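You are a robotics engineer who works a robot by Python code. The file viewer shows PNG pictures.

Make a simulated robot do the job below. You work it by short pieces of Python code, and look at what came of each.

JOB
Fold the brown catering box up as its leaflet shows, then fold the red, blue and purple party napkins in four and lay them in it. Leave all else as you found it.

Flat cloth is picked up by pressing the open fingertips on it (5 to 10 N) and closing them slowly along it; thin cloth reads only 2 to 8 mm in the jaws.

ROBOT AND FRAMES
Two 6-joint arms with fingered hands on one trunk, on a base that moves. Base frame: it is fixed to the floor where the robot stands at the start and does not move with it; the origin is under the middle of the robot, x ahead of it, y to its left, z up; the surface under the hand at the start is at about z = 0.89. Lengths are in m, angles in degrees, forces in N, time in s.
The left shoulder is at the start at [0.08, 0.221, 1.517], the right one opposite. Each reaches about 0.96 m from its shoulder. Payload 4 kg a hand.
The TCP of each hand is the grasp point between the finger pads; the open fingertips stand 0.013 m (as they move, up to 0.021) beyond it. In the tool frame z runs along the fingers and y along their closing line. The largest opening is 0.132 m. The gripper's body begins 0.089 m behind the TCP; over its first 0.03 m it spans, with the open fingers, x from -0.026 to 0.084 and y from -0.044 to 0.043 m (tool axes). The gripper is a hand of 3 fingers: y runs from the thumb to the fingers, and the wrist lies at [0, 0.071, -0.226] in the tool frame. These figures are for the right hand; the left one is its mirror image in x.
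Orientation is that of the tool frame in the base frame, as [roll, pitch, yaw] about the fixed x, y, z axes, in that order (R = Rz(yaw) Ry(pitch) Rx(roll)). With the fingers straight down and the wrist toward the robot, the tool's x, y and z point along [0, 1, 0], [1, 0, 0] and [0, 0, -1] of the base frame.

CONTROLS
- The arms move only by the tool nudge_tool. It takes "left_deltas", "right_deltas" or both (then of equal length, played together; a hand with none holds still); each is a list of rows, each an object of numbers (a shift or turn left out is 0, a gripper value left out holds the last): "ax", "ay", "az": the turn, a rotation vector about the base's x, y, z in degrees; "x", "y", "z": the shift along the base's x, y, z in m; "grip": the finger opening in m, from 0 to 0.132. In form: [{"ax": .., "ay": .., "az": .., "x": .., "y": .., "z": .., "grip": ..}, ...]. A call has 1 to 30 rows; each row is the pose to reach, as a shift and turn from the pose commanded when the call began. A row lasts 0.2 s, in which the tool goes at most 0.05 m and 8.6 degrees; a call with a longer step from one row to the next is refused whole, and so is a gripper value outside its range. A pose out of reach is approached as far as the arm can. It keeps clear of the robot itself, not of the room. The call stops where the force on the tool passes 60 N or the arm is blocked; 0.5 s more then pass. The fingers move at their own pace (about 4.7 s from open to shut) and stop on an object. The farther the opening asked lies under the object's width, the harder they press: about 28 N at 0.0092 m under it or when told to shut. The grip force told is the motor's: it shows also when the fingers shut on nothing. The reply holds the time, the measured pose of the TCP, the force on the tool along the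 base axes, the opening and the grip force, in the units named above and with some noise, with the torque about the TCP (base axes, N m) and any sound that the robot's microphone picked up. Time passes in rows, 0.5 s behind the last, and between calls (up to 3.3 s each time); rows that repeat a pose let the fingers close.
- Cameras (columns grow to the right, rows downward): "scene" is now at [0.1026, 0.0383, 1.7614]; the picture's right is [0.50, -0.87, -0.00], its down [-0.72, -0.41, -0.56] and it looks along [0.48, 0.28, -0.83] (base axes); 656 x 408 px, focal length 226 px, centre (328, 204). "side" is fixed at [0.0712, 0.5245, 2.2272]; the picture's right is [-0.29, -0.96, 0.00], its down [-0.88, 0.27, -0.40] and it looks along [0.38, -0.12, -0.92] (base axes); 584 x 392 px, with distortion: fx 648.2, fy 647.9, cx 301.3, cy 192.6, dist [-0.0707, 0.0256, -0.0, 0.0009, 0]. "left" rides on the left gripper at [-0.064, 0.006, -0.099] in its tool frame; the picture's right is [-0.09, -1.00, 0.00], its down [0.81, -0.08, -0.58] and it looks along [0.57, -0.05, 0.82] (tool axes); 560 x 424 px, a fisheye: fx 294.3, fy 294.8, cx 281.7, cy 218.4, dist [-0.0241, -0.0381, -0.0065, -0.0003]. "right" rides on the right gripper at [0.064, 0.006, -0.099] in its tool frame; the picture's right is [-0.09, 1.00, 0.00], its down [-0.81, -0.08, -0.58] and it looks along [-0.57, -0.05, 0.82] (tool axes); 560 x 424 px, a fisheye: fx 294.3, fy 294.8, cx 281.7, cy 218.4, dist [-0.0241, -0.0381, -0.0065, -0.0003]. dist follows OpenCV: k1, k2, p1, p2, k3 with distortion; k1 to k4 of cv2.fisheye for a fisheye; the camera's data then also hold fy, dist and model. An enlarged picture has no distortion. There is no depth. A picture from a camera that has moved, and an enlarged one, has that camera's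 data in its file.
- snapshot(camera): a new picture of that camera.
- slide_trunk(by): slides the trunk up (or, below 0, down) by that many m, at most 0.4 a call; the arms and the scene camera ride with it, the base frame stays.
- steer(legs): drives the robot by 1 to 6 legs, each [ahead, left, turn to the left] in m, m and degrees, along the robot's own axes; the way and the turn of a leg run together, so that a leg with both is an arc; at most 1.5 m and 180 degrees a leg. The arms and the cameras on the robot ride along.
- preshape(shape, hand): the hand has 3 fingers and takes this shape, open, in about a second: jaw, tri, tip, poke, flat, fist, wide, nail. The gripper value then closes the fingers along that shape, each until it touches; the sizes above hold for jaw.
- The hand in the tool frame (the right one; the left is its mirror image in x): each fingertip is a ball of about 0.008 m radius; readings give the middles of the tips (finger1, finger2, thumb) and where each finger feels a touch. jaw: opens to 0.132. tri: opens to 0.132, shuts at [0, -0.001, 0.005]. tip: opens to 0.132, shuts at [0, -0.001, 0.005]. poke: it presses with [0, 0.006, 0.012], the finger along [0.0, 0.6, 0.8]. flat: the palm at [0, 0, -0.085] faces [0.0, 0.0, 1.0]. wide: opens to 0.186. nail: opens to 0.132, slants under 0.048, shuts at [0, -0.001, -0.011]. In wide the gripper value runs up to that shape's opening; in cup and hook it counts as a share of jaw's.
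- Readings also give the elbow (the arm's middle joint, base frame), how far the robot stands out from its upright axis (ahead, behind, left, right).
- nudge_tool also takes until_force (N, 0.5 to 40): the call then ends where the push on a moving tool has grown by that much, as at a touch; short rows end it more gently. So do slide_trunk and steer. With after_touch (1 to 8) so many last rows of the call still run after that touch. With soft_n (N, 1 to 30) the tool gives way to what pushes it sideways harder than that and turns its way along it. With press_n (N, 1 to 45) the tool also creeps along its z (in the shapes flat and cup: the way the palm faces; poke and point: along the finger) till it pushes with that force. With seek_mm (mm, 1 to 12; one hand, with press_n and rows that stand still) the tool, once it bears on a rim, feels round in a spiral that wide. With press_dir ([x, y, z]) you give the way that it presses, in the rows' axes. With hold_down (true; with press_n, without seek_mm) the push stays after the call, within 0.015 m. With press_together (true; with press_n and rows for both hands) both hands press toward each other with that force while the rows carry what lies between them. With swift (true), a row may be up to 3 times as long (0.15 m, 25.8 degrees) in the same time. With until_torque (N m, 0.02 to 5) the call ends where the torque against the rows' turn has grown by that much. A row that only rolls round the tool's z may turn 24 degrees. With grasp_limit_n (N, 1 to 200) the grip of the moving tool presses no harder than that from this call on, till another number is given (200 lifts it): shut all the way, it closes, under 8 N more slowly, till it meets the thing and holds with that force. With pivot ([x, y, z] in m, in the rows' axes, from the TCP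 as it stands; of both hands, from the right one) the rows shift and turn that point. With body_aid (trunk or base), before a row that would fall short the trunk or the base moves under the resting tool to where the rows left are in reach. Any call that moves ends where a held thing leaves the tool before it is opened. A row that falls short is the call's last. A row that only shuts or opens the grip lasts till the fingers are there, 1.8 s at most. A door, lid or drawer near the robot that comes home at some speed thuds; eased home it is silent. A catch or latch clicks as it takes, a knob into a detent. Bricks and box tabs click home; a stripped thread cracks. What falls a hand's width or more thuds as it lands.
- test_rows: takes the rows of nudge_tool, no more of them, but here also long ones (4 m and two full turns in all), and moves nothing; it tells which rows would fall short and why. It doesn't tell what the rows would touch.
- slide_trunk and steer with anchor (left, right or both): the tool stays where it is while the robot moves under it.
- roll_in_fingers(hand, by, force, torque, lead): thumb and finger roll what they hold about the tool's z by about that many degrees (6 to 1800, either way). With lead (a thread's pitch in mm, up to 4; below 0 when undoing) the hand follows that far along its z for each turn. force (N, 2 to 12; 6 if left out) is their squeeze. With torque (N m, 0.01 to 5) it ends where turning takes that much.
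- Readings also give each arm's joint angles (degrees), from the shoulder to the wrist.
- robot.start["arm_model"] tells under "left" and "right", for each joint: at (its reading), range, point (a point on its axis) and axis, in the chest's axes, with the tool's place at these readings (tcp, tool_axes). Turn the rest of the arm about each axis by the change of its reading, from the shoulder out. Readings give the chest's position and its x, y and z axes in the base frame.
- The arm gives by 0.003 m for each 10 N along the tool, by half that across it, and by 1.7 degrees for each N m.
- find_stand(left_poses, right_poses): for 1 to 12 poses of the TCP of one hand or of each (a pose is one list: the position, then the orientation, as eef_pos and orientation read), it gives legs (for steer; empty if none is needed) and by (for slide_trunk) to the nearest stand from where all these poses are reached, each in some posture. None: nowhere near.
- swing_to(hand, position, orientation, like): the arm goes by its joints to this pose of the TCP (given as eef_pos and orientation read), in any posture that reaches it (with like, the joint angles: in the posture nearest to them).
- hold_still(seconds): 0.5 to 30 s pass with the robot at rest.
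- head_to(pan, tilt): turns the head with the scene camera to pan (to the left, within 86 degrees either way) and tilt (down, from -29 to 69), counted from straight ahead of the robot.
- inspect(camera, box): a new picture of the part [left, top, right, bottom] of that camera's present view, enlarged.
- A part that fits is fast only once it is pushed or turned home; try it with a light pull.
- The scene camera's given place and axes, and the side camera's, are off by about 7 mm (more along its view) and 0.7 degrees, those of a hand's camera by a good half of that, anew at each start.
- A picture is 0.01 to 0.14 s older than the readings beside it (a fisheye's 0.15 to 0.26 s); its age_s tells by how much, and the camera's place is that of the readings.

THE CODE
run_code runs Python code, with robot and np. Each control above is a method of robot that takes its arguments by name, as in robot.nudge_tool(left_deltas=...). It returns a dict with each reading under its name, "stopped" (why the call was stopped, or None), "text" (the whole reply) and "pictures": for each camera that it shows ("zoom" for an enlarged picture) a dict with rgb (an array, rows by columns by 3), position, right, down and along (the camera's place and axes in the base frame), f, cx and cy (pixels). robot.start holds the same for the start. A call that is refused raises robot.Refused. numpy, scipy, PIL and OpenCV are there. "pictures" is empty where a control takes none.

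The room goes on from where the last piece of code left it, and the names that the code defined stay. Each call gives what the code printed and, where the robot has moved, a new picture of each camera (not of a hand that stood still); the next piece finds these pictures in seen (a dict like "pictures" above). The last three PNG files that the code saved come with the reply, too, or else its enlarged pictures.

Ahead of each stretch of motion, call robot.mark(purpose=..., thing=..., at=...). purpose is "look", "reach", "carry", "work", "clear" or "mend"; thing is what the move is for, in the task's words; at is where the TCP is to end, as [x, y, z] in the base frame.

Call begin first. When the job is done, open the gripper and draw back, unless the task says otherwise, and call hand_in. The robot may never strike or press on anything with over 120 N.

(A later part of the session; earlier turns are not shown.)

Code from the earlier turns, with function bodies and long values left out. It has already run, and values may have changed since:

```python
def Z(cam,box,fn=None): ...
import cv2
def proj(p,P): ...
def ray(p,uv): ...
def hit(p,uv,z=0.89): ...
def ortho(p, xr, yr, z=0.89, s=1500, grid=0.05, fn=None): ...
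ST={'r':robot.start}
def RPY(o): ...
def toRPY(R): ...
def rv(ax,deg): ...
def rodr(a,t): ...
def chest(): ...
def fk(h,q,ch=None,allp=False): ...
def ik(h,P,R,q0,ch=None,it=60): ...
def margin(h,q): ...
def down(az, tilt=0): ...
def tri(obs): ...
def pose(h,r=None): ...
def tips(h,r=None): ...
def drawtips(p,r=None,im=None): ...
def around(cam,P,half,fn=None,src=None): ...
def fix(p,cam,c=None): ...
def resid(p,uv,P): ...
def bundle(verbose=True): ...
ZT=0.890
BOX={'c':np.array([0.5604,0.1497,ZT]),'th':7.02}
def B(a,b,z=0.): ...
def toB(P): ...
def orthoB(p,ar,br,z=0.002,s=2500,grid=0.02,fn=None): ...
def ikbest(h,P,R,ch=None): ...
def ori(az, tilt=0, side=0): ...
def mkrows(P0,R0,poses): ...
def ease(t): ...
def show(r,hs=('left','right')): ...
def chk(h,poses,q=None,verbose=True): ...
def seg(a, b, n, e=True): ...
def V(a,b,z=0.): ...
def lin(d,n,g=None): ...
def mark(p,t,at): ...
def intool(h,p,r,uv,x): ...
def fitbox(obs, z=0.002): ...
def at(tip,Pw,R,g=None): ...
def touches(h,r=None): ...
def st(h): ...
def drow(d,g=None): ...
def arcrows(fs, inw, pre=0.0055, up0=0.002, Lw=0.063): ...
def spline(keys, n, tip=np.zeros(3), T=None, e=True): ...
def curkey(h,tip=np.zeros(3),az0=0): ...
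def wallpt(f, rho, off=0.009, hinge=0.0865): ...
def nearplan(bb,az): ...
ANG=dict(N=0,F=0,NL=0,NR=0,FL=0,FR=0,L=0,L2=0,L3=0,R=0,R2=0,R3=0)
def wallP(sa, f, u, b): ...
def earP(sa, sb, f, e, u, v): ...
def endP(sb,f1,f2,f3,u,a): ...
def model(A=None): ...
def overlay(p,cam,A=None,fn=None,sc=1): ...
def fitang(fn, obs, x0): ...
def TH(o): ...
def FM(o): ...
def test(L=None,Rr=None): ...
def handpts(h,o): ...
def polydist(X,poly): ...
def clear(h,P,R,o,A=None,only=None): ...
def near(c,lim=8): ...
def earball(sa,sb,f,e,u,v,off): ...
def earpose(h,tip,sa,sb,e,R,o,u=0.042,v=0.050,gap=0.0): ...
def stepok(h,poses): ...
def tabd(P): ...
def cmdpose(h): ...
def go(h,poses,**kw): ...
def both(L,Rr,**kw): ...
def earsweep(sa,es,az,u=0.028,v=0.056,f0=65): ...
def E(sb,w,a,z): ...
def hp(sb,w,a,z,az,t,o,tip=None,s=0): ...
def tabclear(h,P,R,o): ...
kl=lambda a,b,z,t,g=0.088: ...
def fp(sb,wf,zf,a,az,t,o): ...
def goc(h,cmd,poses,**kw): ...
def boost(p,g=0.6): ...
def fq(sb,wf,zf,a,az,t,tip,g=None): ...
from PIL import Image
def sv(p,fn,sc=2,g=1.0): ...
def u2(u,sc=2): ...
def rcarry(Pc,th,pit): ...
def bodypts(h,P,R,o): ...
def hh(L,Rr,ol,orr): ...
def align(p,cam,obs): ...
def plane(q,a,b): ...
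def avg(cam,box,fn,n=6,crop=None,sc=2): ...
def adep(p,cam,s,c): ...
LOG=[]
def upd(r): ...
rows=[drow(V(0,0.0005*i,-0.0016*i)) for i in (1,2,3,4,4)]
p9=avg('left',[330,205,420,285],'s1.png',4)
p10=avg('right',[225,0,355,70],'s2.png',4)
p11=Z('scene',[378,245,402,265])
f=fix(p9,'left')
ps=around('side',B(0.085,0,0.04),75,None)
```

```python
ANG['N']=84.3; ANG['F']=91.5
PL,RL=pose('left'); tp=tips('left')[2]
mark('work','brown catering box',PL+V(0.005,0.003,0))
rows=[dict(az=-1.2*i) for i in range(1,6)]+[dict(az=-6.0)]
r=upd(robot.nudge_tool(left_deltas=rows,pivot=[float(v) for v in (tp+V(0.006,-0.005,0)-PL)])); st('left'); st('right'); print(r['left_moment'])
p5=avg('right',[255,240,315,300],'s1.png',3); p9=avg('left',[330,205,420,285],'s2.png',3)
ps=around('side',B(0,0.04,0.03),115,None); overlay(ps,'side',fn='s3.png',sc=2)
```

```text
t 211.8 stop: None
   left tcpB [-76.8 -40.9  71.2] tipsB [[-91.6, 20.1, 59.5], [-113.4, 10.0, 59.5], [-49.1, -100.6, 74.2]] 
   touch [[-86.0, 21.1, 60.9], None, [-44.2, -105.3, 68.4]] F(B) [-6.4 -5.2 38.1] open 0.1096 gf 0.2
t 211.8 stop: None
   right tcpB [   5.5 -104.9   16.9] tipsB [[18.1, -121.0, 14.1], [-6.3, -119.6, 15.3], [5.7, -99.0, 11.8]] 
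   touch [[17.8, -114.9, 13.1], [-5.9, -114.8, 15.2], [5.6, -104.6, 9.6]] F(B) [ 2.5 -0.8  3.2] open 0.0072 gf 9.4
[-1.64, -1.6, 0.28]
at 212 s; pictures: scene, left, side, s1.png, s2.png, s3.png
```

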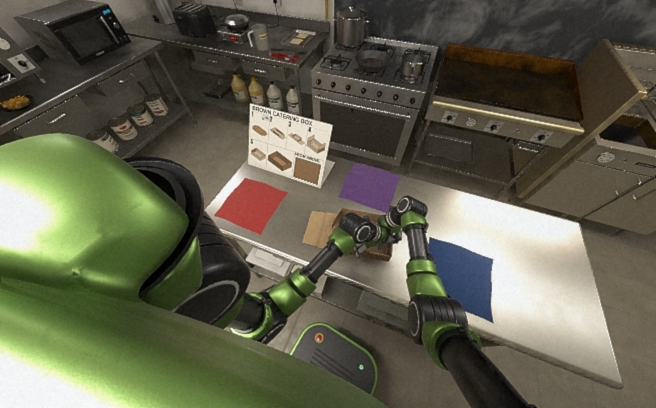

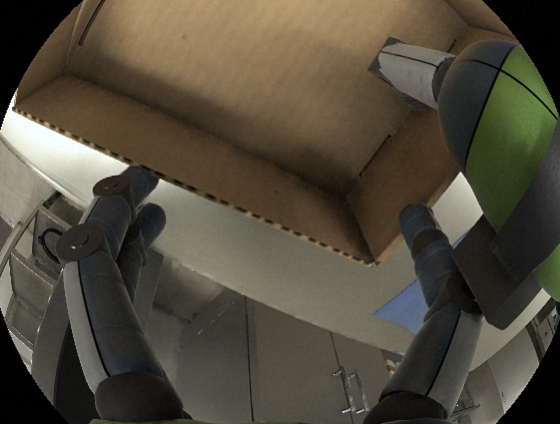

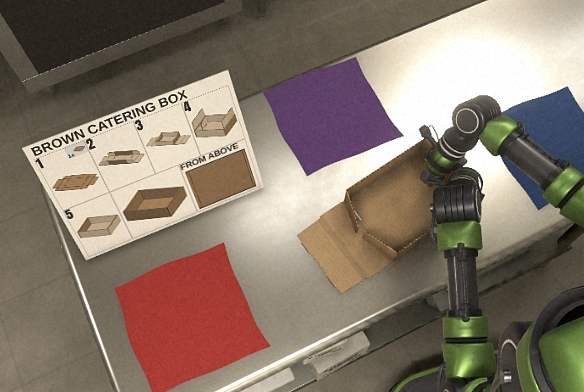

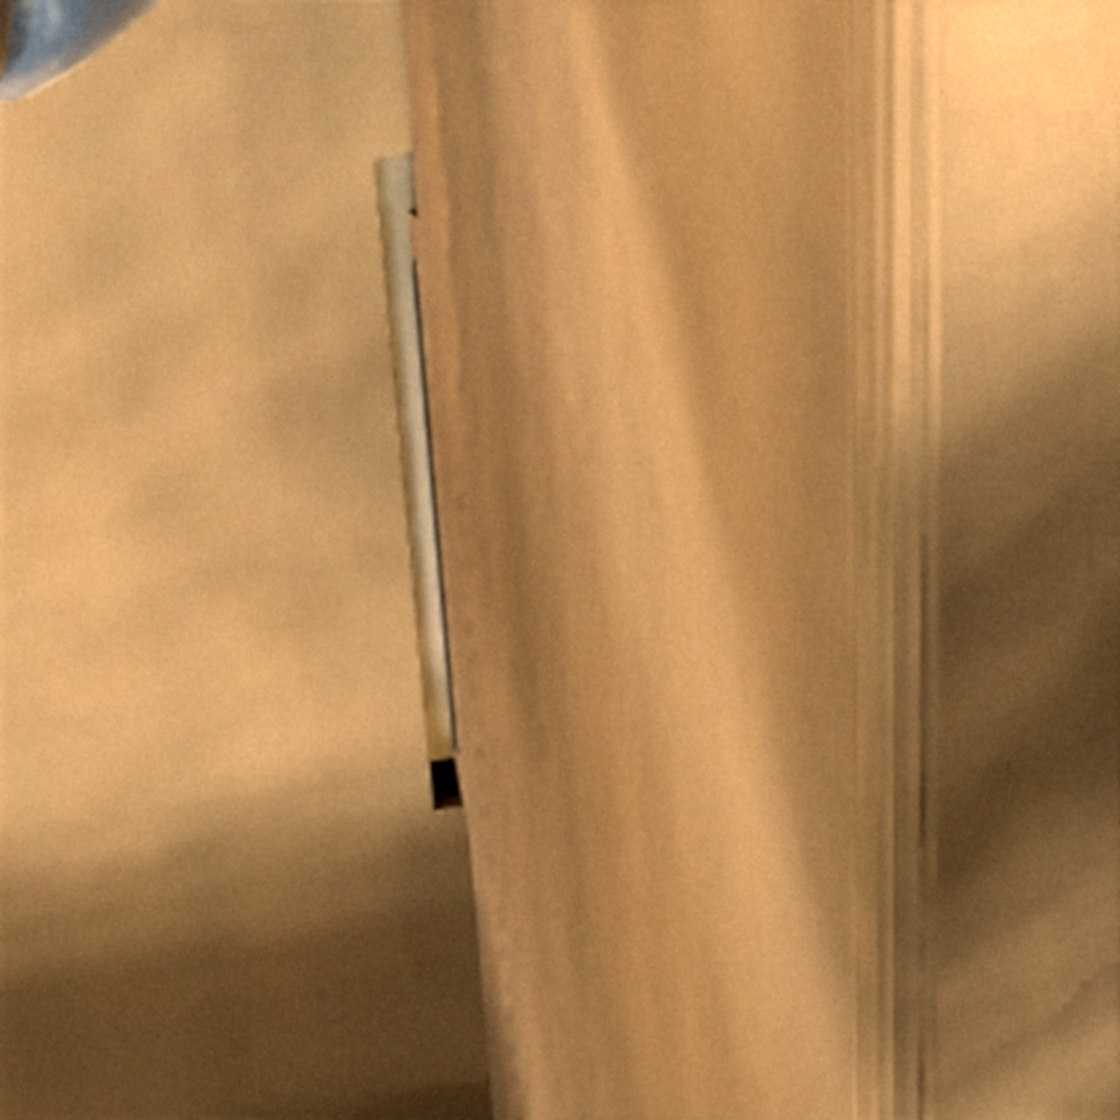

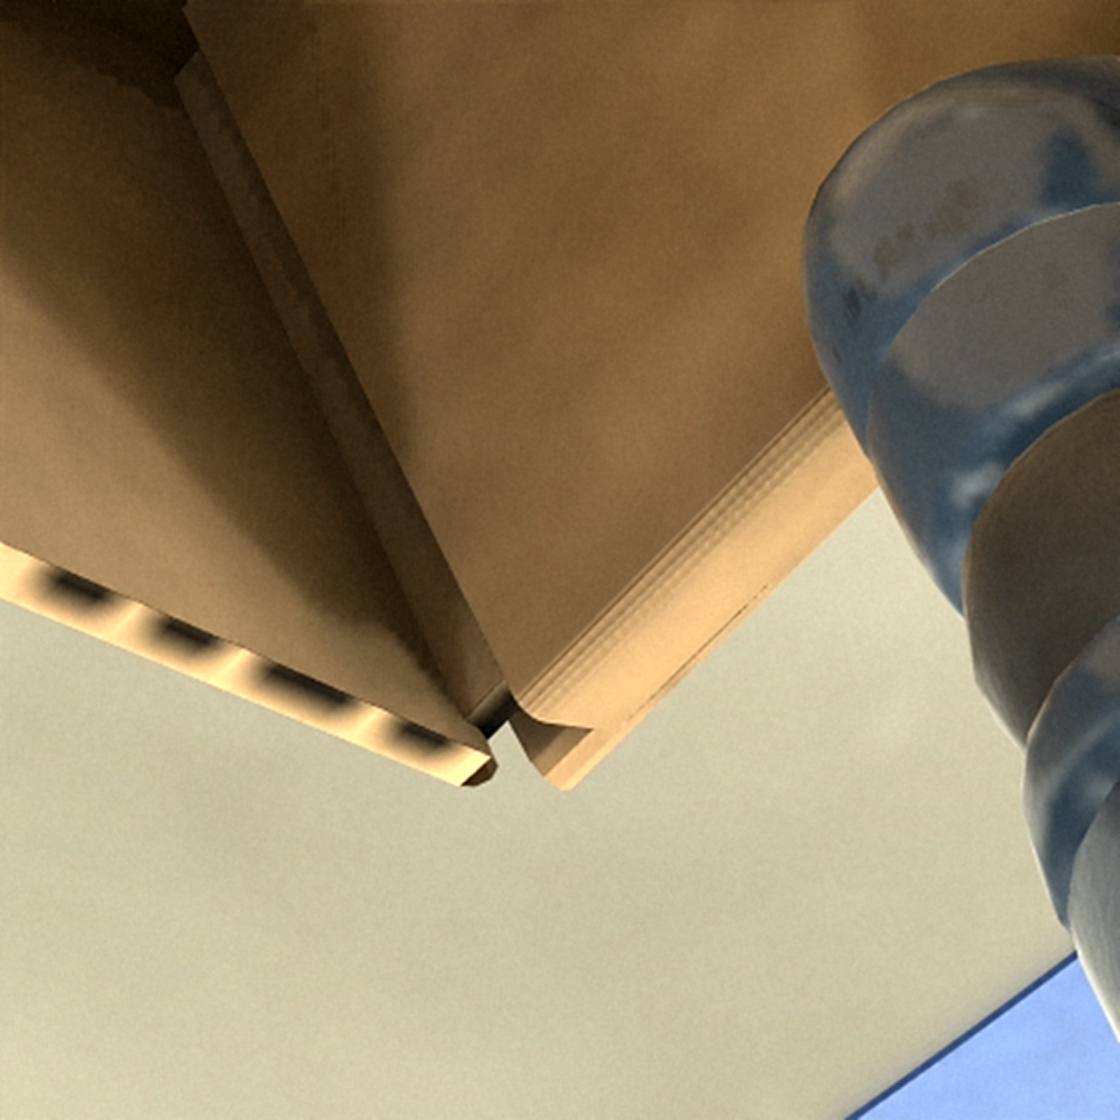

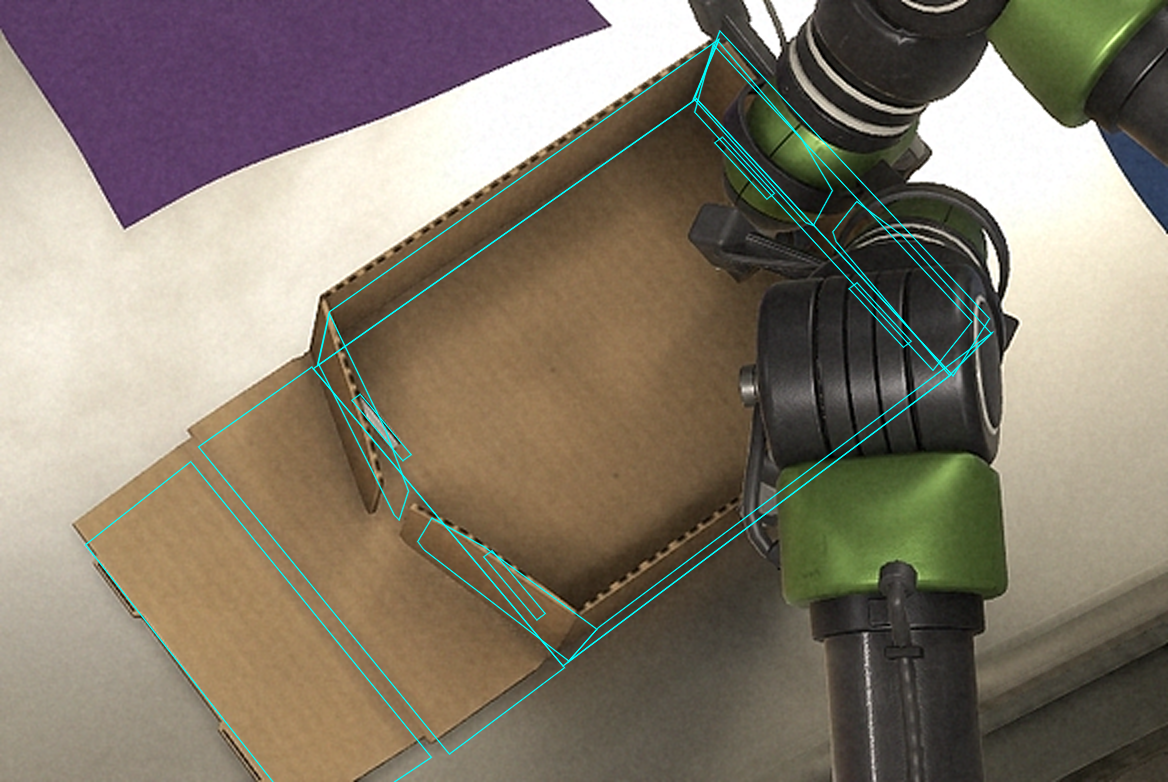

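```python
PL,RL=pose('left'); tp=tips('left')[2]
mark('mend','brown catering box',PL+V(0,0,0.008))
r=upd(robot.nudge_tool(right_deltas=[dict(x=0,y=0,z=0.0005,grip=0.0)]*1,grasp_limit_n=4.5))
rows=[]
for i in range(1,6):
    s=min(i/4,1); d=drow(V(0,-0.0095*s,0.0042*i)); d['az']=4.0*min(i/2,1); rows.append(d)
r=upd(robot.nudge_tool(left_deltas=rows,pivot=[float(v) for v in (tp-PL)])); st('left'); st('right'); print(r['left_moment'])
p5=avg('right',[255,240,315,300],'s1.png',3); p12=avg('right',[255,0,345,40],'s2.png',3); p9=avg('left',[330,205,420,285],'s3.png',3)
```

```text
t 214.1 stop: None
   left tcpB [-79.3 -48.4  79. ] tipsB [[-98.2, 12.1, 71.5], [-119.4, 0.6, 71.5], [-52.0, -99.5, 75.2]] 
   touch [None, None, [-48.9, -105.2, 68.0]] F(B) [ 4.  -4.1 13.7] open 0.1085 gf 0.0
t 214.1 stop: None
   right tcpB [   5.6 -105.    16.8] tipsB [[18.3, -121.1, 13.9], [-6.4, -121.3, 13.9], [5.2, -98.3, 13.8]] 
   touch [[17.8, -113.9, 13.3], [-4.0, -113.8, 14.8], [6.0, -102.5, 7.8]] F(B) [-1.9 -0.7  6.4] open 0.0075 gf 4.4
[-0.26, -0.27, 0.1]
at 214 s; pictures: scene, left, side, s1.png, s2.png, s3.png
```

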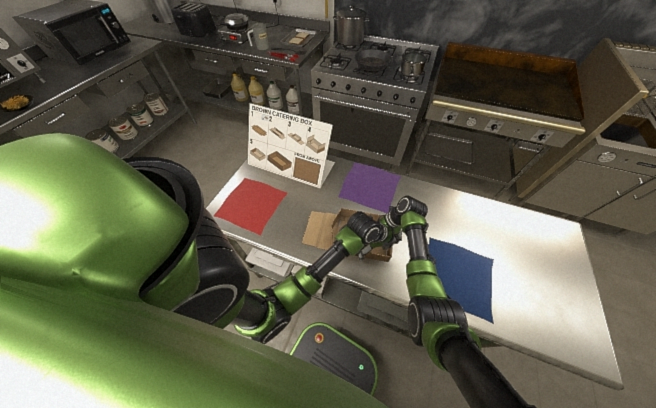

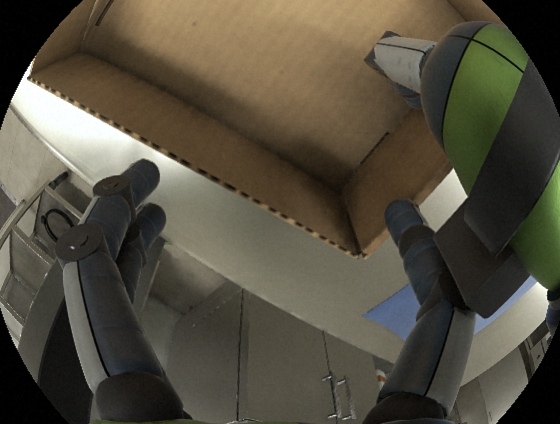

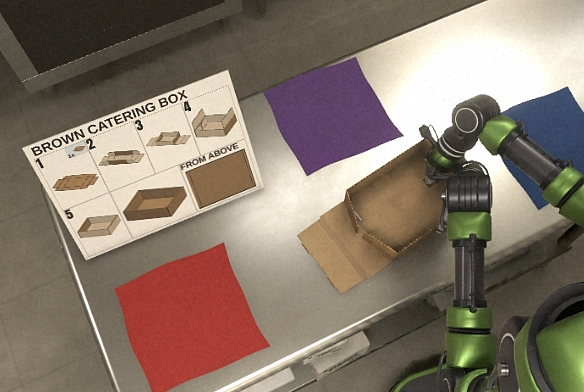

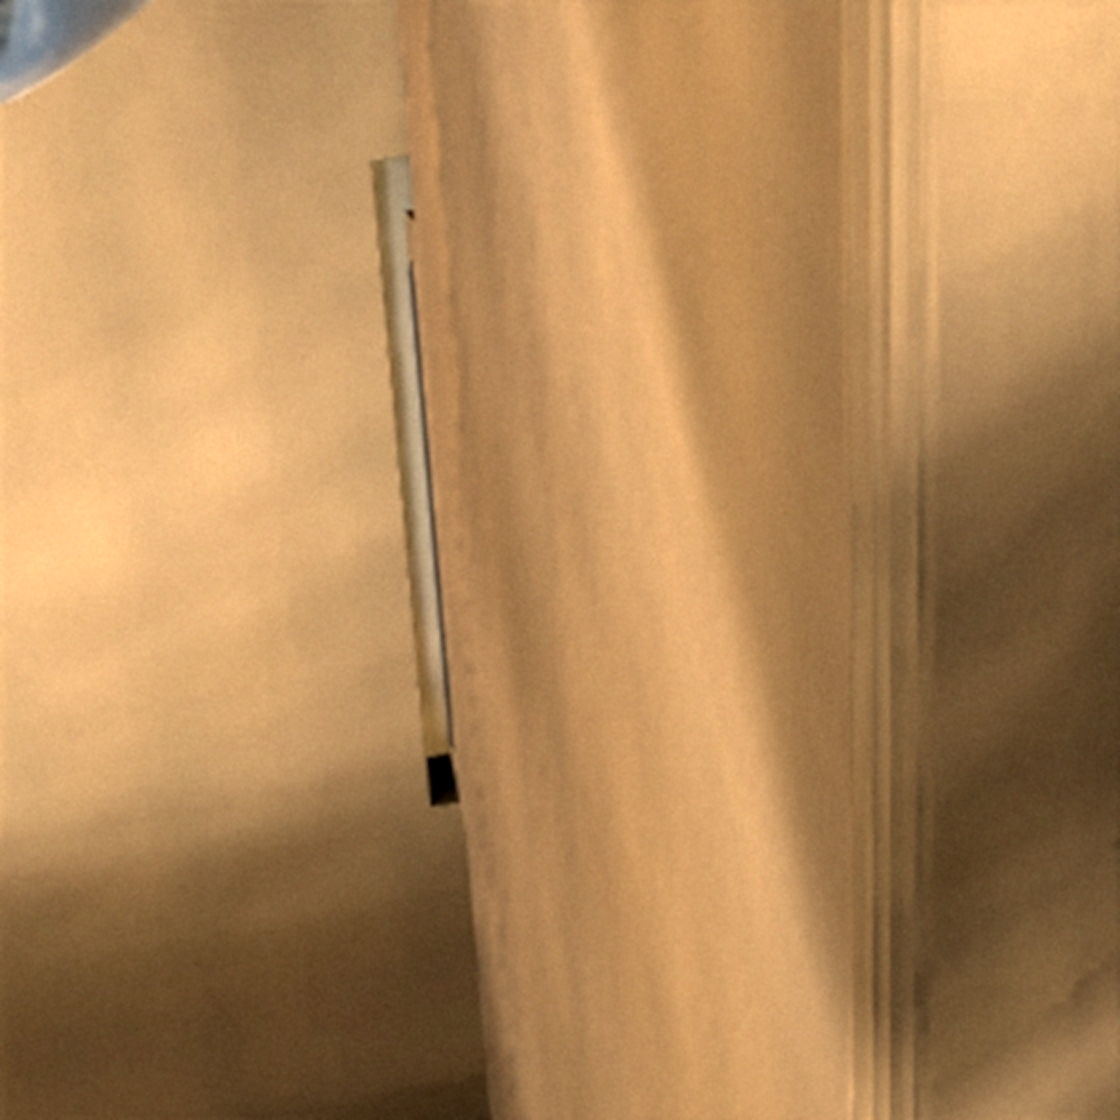

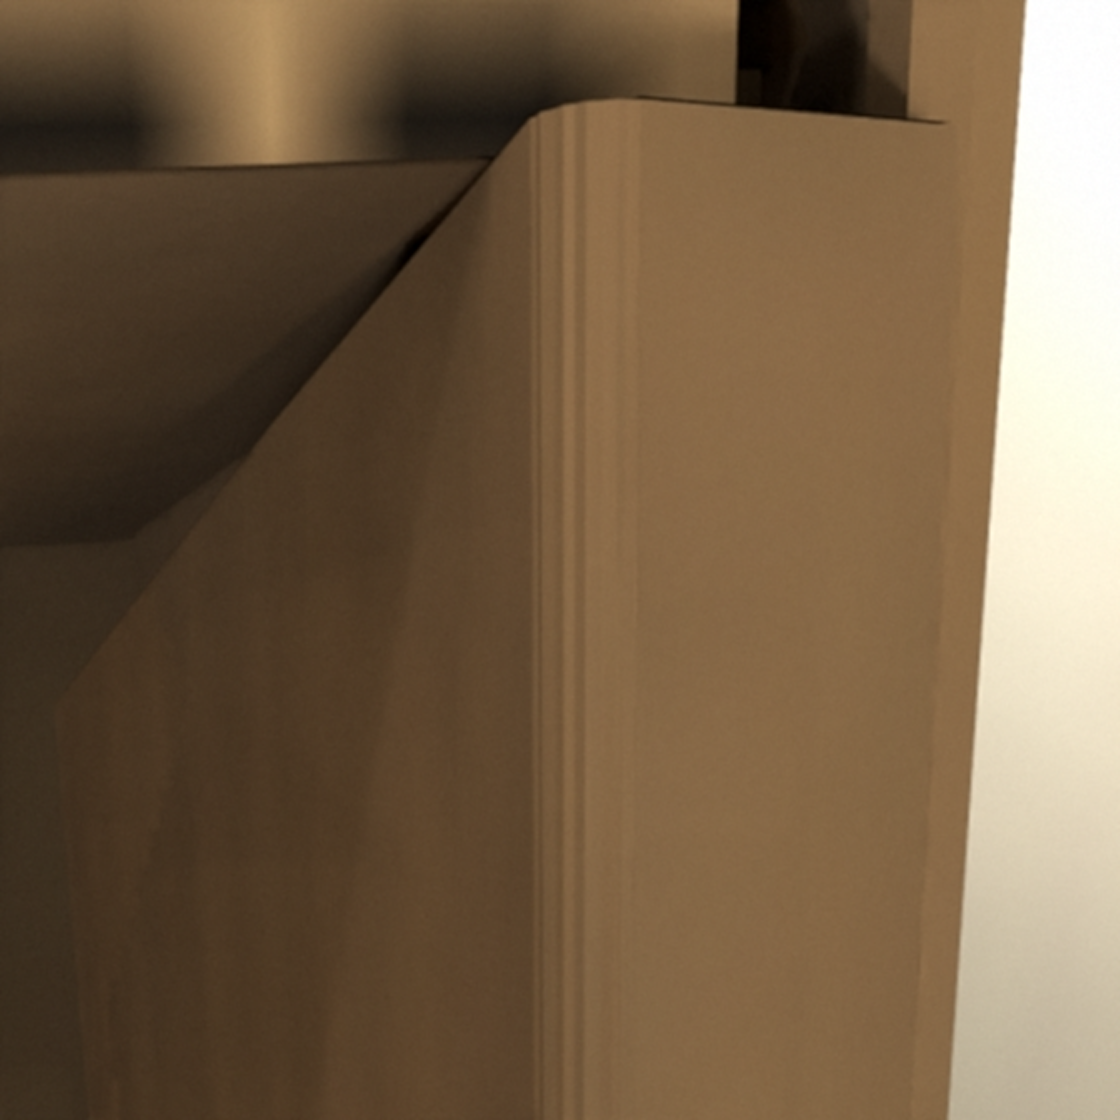

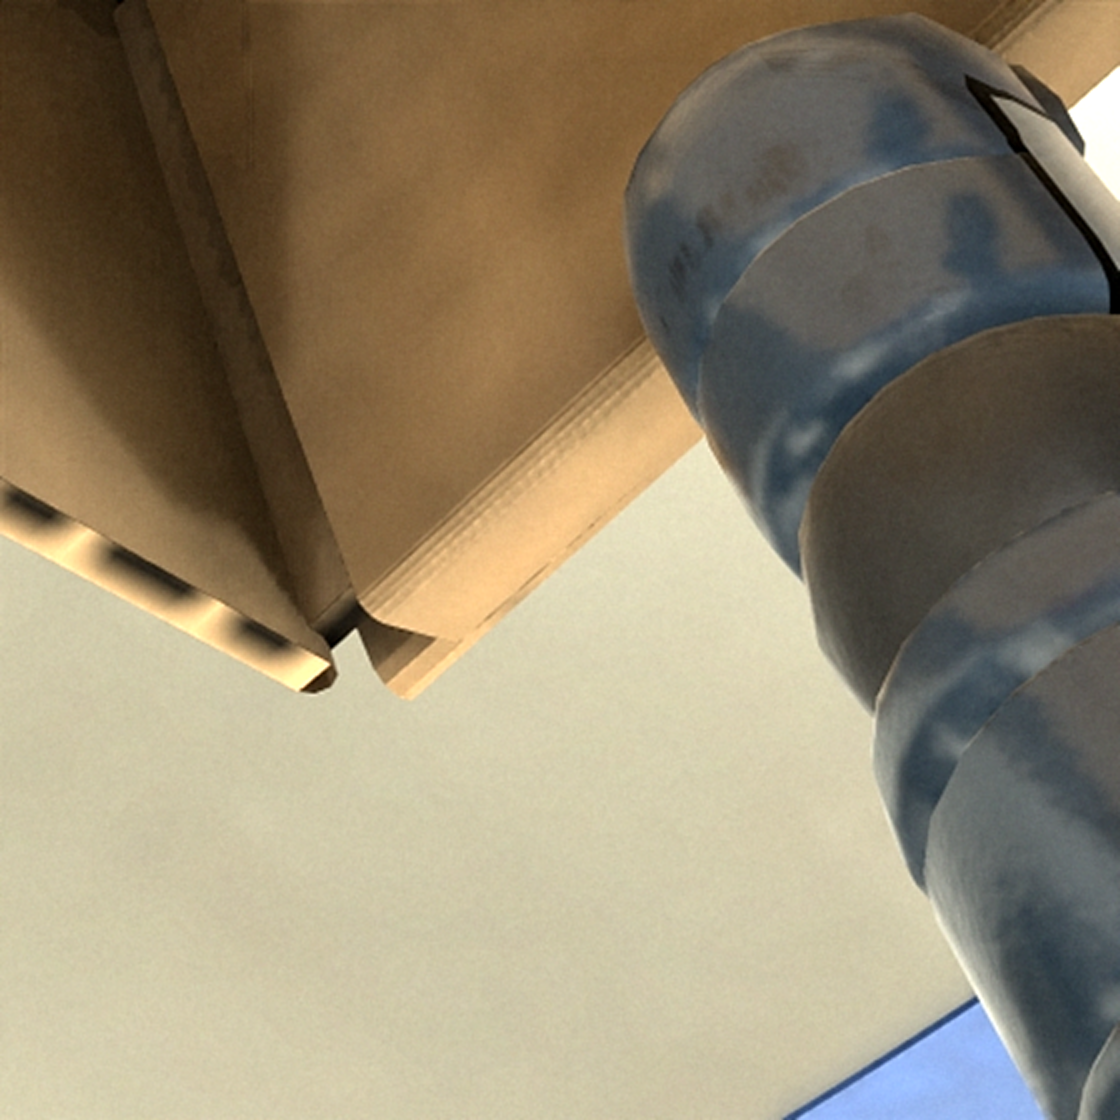

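```python
ps=around('side',B(0,0.04,0.03),115,None); overlay(ps,'side',fn='s1.png',sc=2)
pc=around('scene',B(0,0.04,0.03),60,None); overlay(pc,'scene',fn='s2.png',sc=2)
PR,RR=pose('right')
Rp=[(PR+V(x,0,z),RR,0.019) for x,z in ((0,0.002),(0.012,0.004),(0.03,0.004),(0.048,0.004),(0.062,0.004),(0.072,0.004))]
chk('right',Rp)
```

```text
right bad [(5, np.float64(0.01))] min margin 15.1 end [-24.  51.  17.  30. -69.  82.]
at 214 s; pictures: s1.png, s2.png
```

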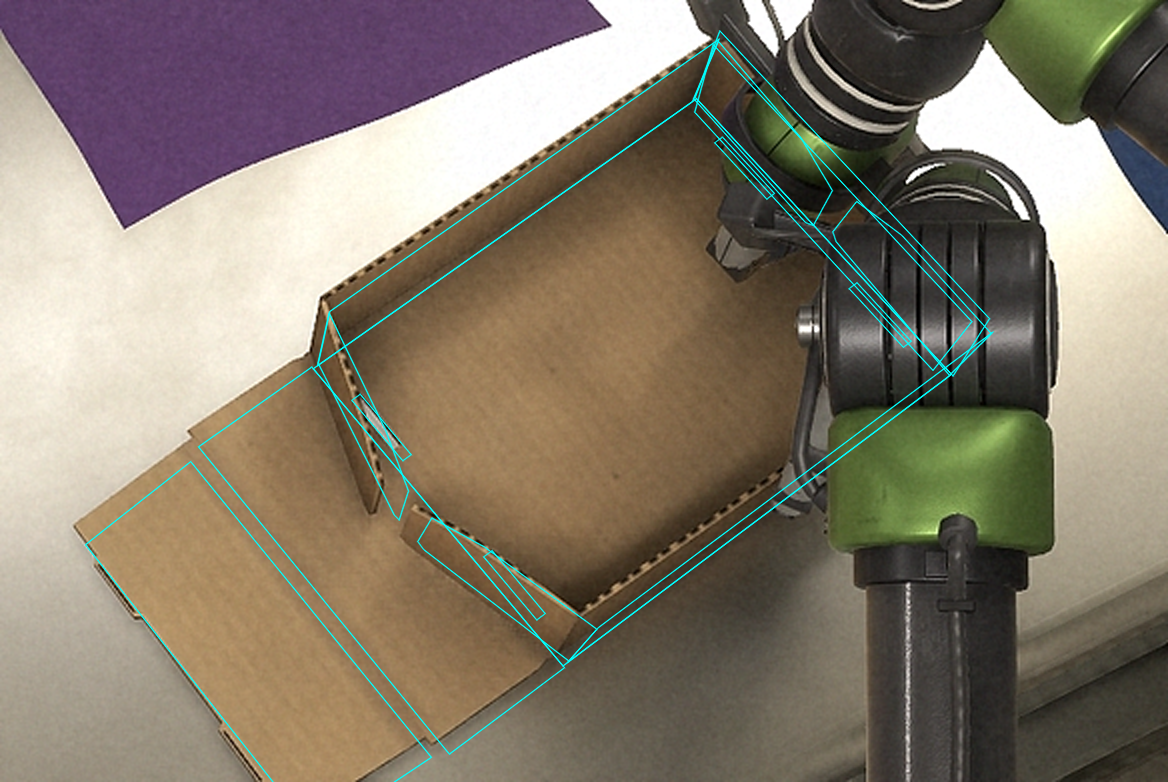

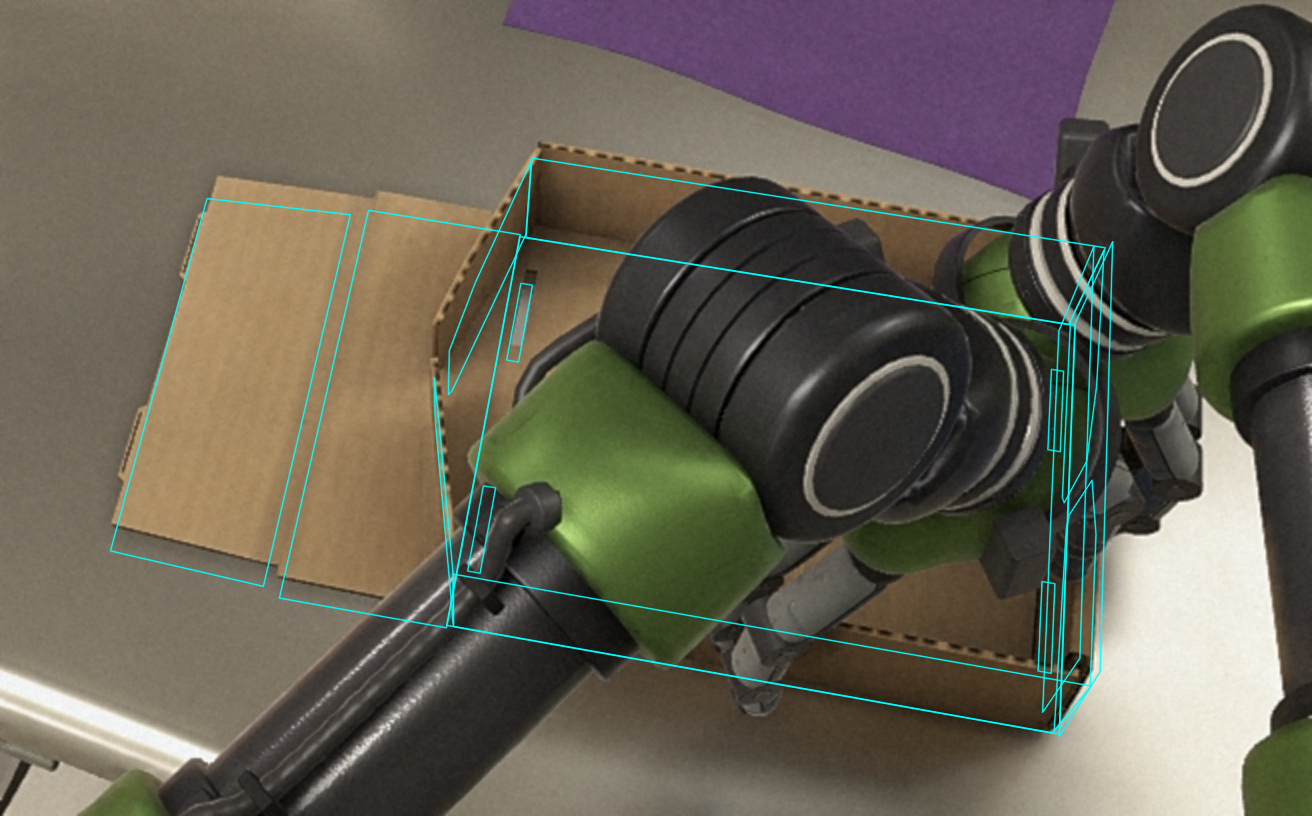

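```python
fs=fix(ps,'side'); fc=fix(pc,'scene')
fitbox([(fs,u2((74,526)),(0.0807,0.245)),(fs,u2((188,432)),(0.0875,0.1775)),(fc,u2((218,177)),(0.0807,0.245)),(fc,u2((112,522)),(-0.0807,0.245)),(fc,u2((378,192)),(0.0875,0.1775)),(fc,u2((526,270)),(0.064,0.1095)),(fc,u2((1038,598)),(-0.036,-0.1047)),(fc,u2((1035,660)),(-0.064,-0.1047))])
st('right'); st('left'); th=BOX['th']
k0=curkey('right',TH(0.019),az0=-70); print(k0)
for sd in (7,-7):
    R_=ori(k0[1],k0[2],sd); print(sd,(R_[:,2]@rv([0,0,1],th)).round(2))
f=fix(p12,'right')
for nm,u,z in (('strip end in',(637,99),0.0675),('strip end out',(945,123),0.0665),('wall in 1',(490,158),0.0643),('wall in 0',(0,174),0.0643)):
    print(nm,(1000*toB(hit(f,u2(u),ZT+z))).round(2))
```

```text
box [0.5366 0.1279] 18.393095480252093 res mm [1.  1.7 1.  1.2 0.8 0.5 1.5 1.7]
t 214.1 stop: None
   right tcpB [   3.1 -105.1   16.8] tipsB [[16.2, -120.9, 13.9], [-8.5, -121.6, 13.9], [2.6, -98.4, 13.8]] 
   touch [[15.5, -113.8, 13.3], [-6.3, -114.1, 14.8], [3.4, -102.5, 7.8]] F(B) [-1.9 -0.7  6.4] open 0.0075 gf 4.4
t 214.1 stop: None
   left tcpB [-83.  -50.3  79. ] tipsB [[-103.2, 9.7, 71.5], [-124.2, -2.3, 71.5], [-54.6, -100.8, 75.2]] 
   touch [None, None, [-51.3, -106.5, 68.0]] F(B) [ 4.1 -4.  13.7] open 0.1085 gf 0.0
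(array([0.5667, 0.0453, 0.8992]), np.float64(-69.63896461214813), np.float64(-11.499840209348095), np.float64(-0.30614585498787283), None)
7 [ 0.13 -0.19 -0.97]
-7 [-0.12 -0.2  -0.97]
strip end in [  81.23 -107.98   67.5 ]
strip end out [  81.06 -113.31   66.5 ]
wall in 1 [  81.18 -106.5    64.3 ]
wall in 0 [ 81.15 -98.6   64.3 ]
at 214 s; pictures: none, as the robot has not moved
```

```python
PL,RL=pose('left')
mark('mend','brown catering box',PL+V(0,-0.013,0))
rows=[drow(V(0,b,z)) for b,z in ((-0.002,0.006),(-0.005,0.0105),(-0.012,0.0108),(-0.0155,0.009))]
r=upd(robot.nudge_tool(left_deltas=rows)); st('left')
t=toB(tips('left'))[2]; dw=-0.1128-t[1]; print(dw)
if abs(dw)<0.004 and not ST['r'].get('left_touch'):
    rows=[drow(V(0,dw+x,0)) for x in (0,0.002,0.004,0.005,0.0055,0.0055)]
    r=upd(robot.nudge_tool(left_deltas=rows,press_n=22)); st('left')
p8=avg('right',[275,335,365,415],'s2.png',2); p12=avg('right',[255,0,345,40],'s1.png',3)
```

```text
t 215.5 stop: None
   left tcpB [-85.4 -63.6  82.4] tipsB [[-105.4, -3.2, 76.9], [-126.3, -15.0, 77.0], [-54.1, -119.2, 79.6]] 
   touch [] F(B) [-0.  -1.   2.8] open 0.109 gf 0.1
0.006419940300178936
at 216 s; pictures: scene, left, side, s2.png, s1.png
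```

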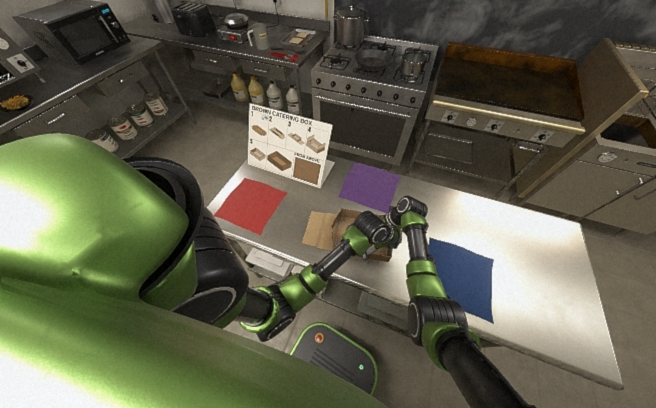

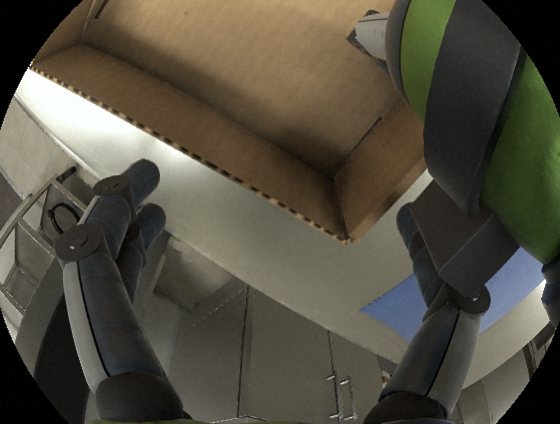

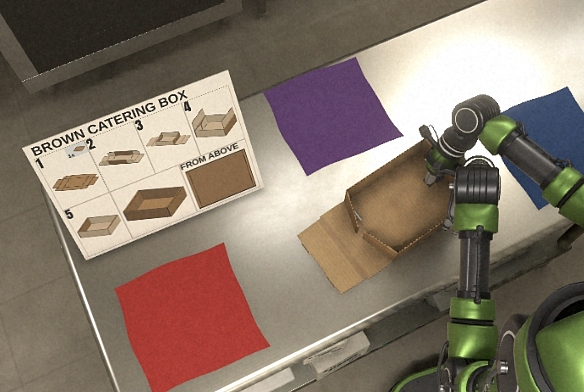

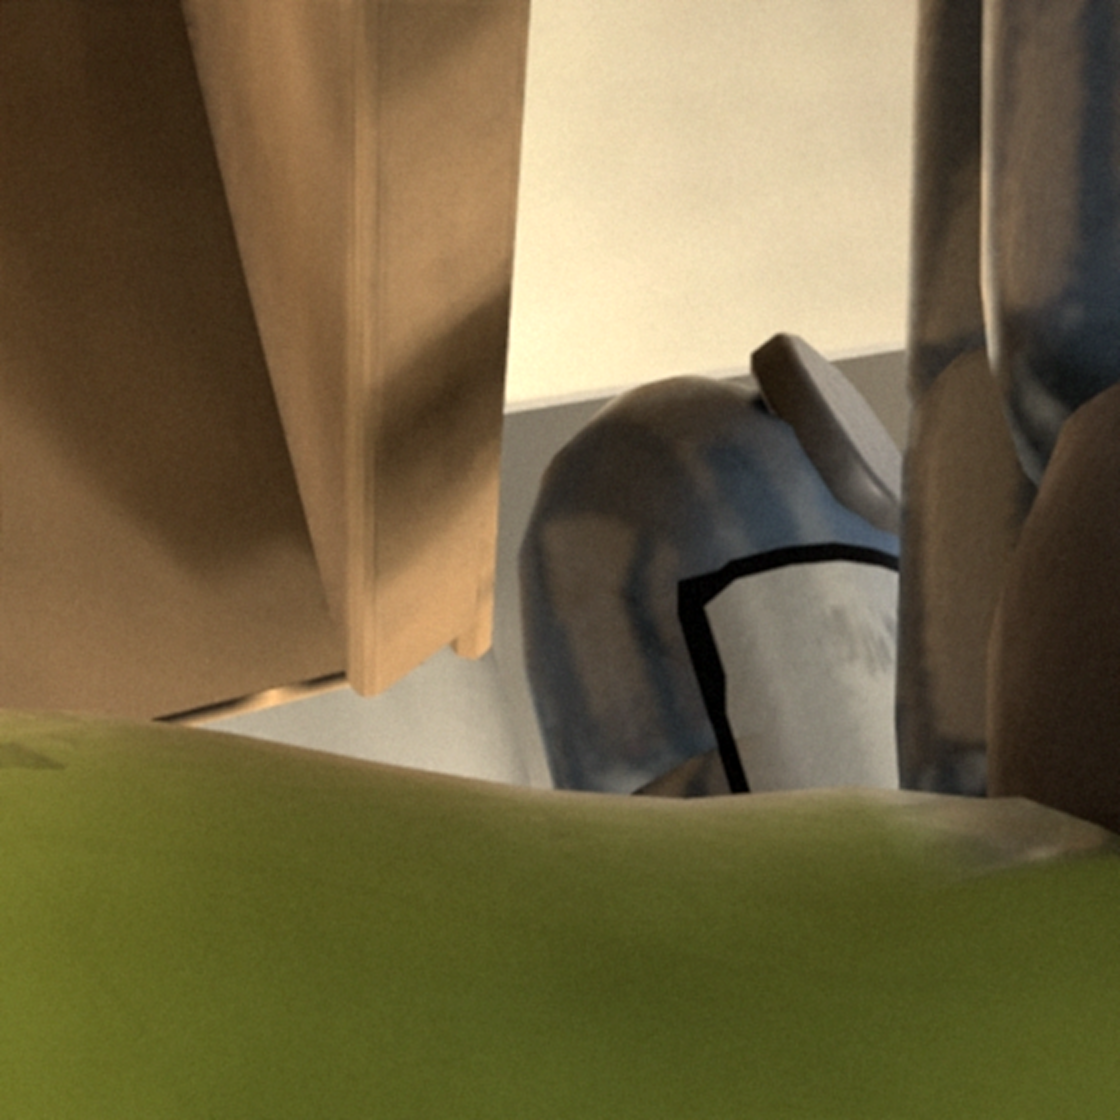

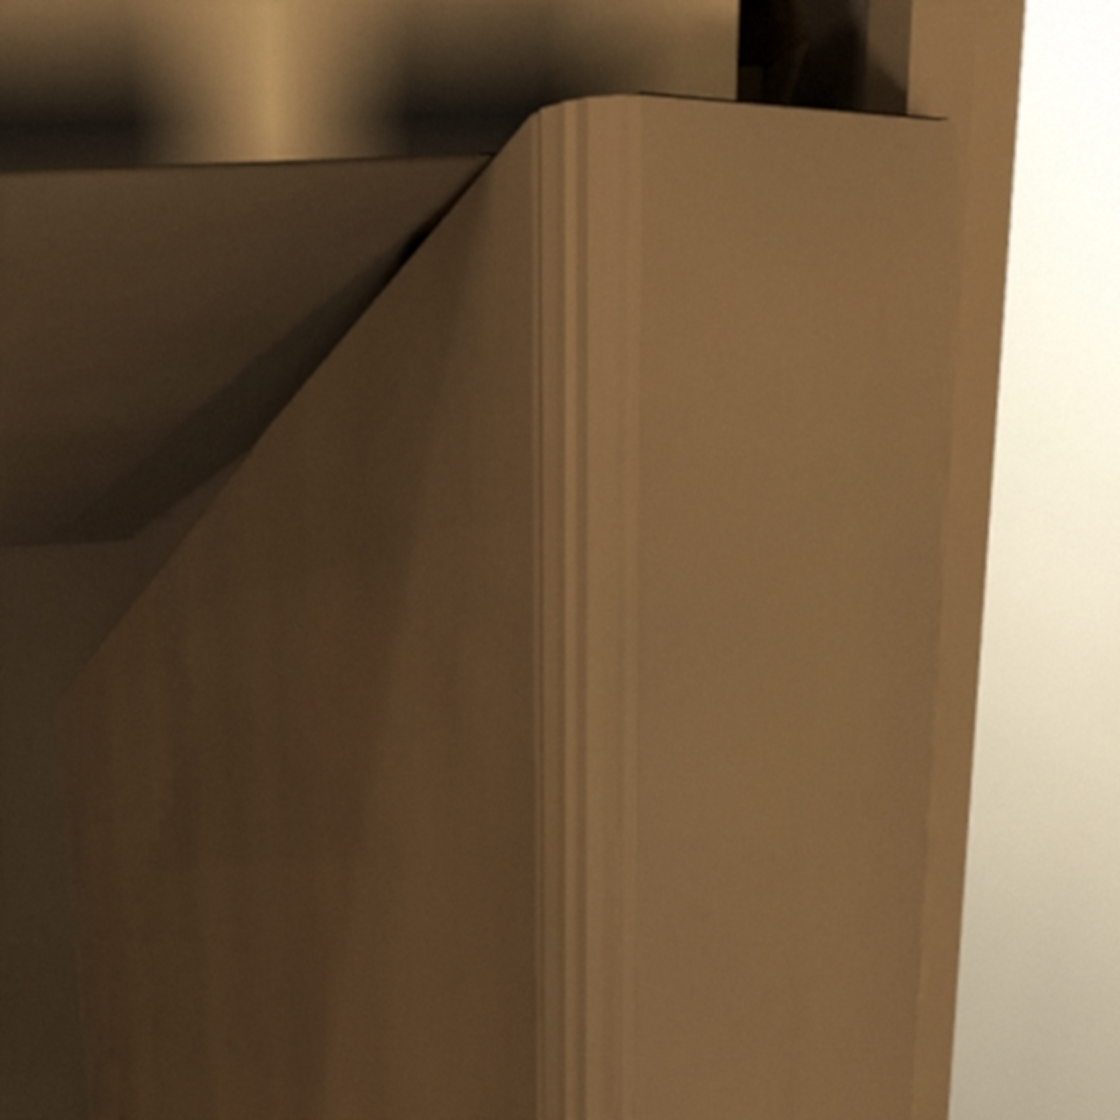

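```python
t=toB(tips('left'))[2]; dw=-0.1140-t[1]
mark('mend','brown catering box',pose('left')[0]+V(0,dw,-0.006))
r=upd(robot.nudge_tool(left_deltas=[drow(V(0,dw,-0.001))]))
rows=[drow(V(0,x,0)) for x in (0.0005,0.0025,0.004,0.005,0.0055,0.0055)]
r=upd(robot.nudge_tool(left_deltas=rows,press_n=20,grasp_limit_n=200)); st('left')
p8=avg('right',[275,335,365,415],'s2.png',2)
o_r=0.021; k0=curkey('right',TH(o_r),az0=-70)
keys=[k0,(E(-1,0.0195,0.004,0.017),th-90,-11,0,o_r),(E(-1,0.0195,0.035,0.034),th-90,-9,4,o_r),(E(-1,0.0195,0.066,0.052),th-90,-7,8,o_r)]
Rp=spline(keys,9,TH(o_r),T=[0,0.3,0.65,1]); Rp2=Rp+[(Rp[-1][0]+V(0.02,0,0),Rp[-1][1],o_r)]
chk('right',Rp2); ANG['N']=87
for P_,R_,g in Rp[2:]: print(near(clear('right',P_,R_,o_r),6),hh(pose('left'),(P_,R_),0.11,o_r)[0])
```

```text
t 218.0 stop: None
   left tcpB [-85.  -56.1  71.8] tipsB [[-104.4, 4.2, 64.2], [-125.5, -7.5, 64.3], [-53.1, -115.5, 71.5]] 
   touch [None, None, [-54.1, -111.8, 66.1]] F(B) [-2.1 -4.9 15.9] open 0.1093 gf 0.0
right bad [] min margin 30.4 end [-21.  39.  45.  34. -77.  84.]
{'Ri': (3.5, 'th0.0')} 17.5
{'Ri': (3.1, 'th0.0')} 22.6
{'Ri': (3.4, 'th0.0')} 32.4
{'Ri': (3.5, 'th0.0')} 41.4
{'Ri': (3.5, 'th0.0')} 49.3
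{'Ri': (3.5, 'th0.0')} 54.8
{'Ri': (3.5, 'th0.0')} 58.0
at 218 s; pictures: scene, left, side, s2.png
```

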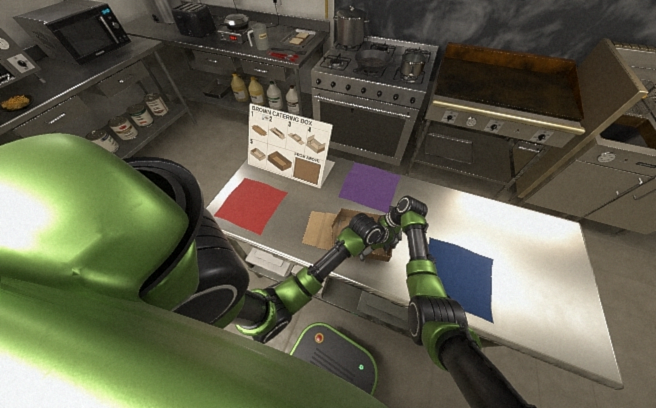

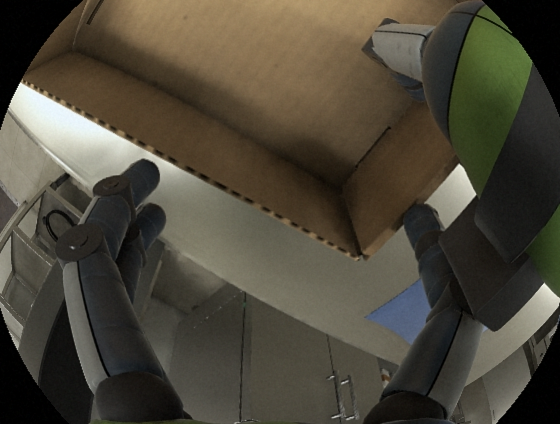

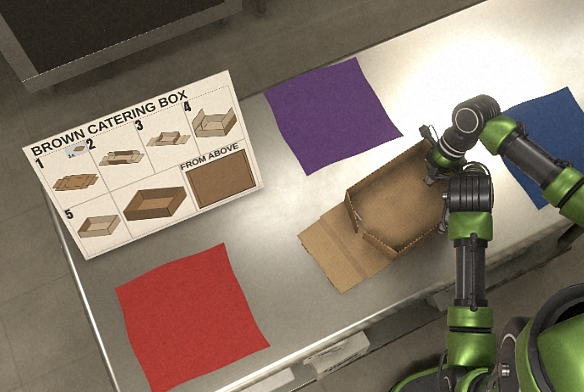

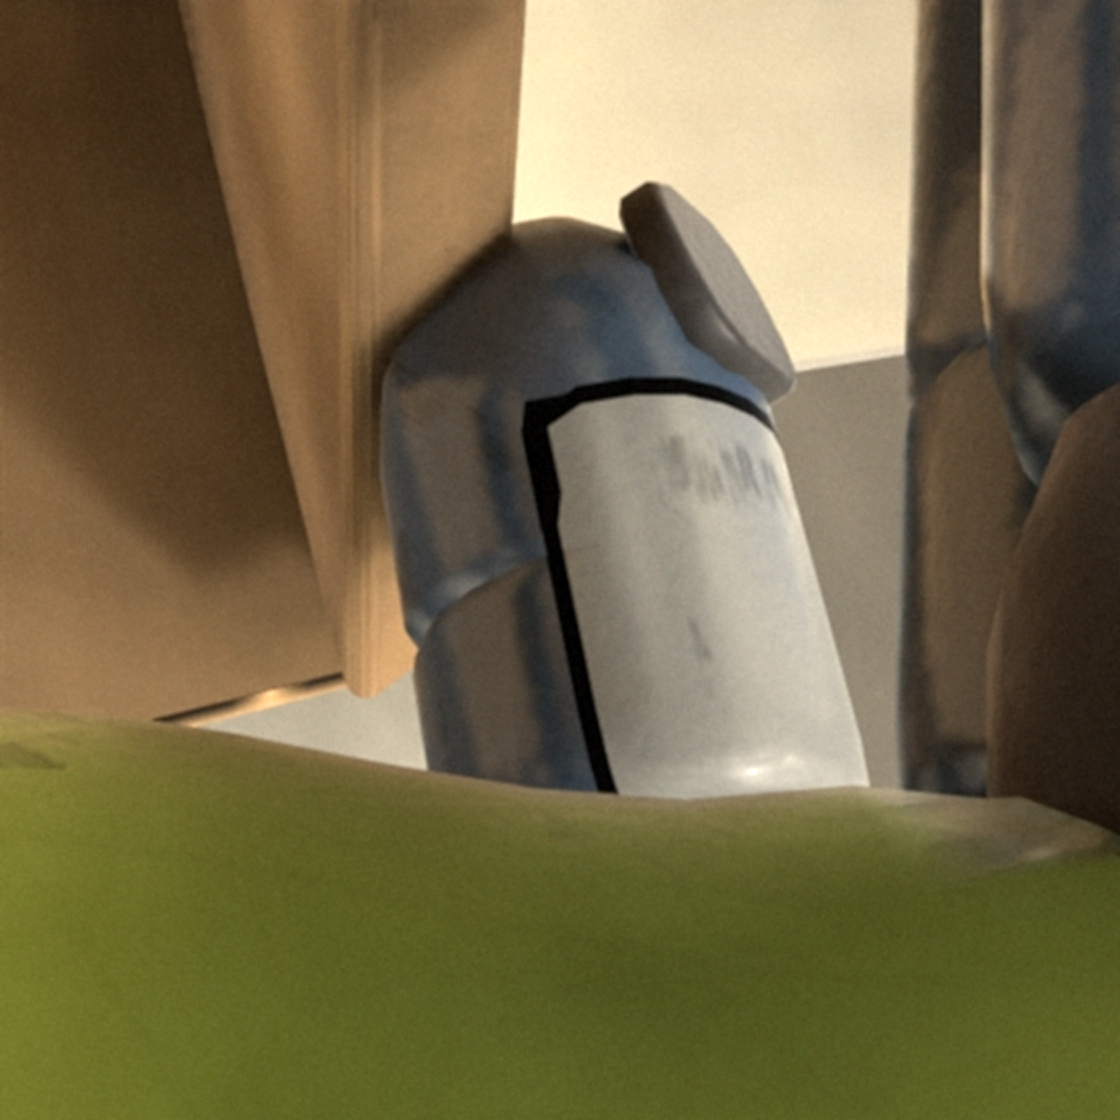

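```python
mark('mend','brown catering box',Rp[-1][0]+V(0.012,0,0))
r=go('right',Rp,grasp_limit_n=200); st('right')
t=toB(tips('right'))[2]; da=0.0785-t[0]
r=upd(robot.nudge_tool(right_deltas=lin(V(da,0,0),4),until_force=13)); st('right'); st('left')
r=robot.snapshot(camera='right'); Image.fromarray(cv2.resize(boost(r['pictures']['right'],0.7),None,fx=2,fy=2,interpolation=cv2.INTER_CUBIC)).save('s1.png')
p7=avg('left',[345,105,425,190],'s2.png',3)
```

```text
t 221.2 stop: None
   right tcpB [  65.7 -112.1   57. ] tipsB [[78.2, -132.0, 55.6], [54.7, -131.0, 53.2], [65.7, -92.6, 50.5]] 
   touch [] F(B) [ 0.1 -0.1 -0.8] open 0.0203 gf 0.0
t 222.7 stop: None
   right tcpB [  78.3 -112.2   57.2] tipsB [[90.8, -132.1, 55.8], [67.3, -131.1, 53.4], [78.4, -92.7, 50.7]] 
   touch [] F(B) [-0.1  0.  -0.4] open 0.0203 gf 0.0
t 222.7 stop: None
   left tcpB [-83.7 -56.5  72.5] tipsB [[-103.2, 3.7, 64.7], [-124.3, -8.0, 64.8], [-52.6, -111.9, 71.8]] 
   touch [None, None, [-52.4, -108.0, 66.6]] F(B) [-0.2 -5.5 16.7] open 0.1096 gf 0.0
at 223 s; pictures: scene, right, side, s1.png, s2.png
```

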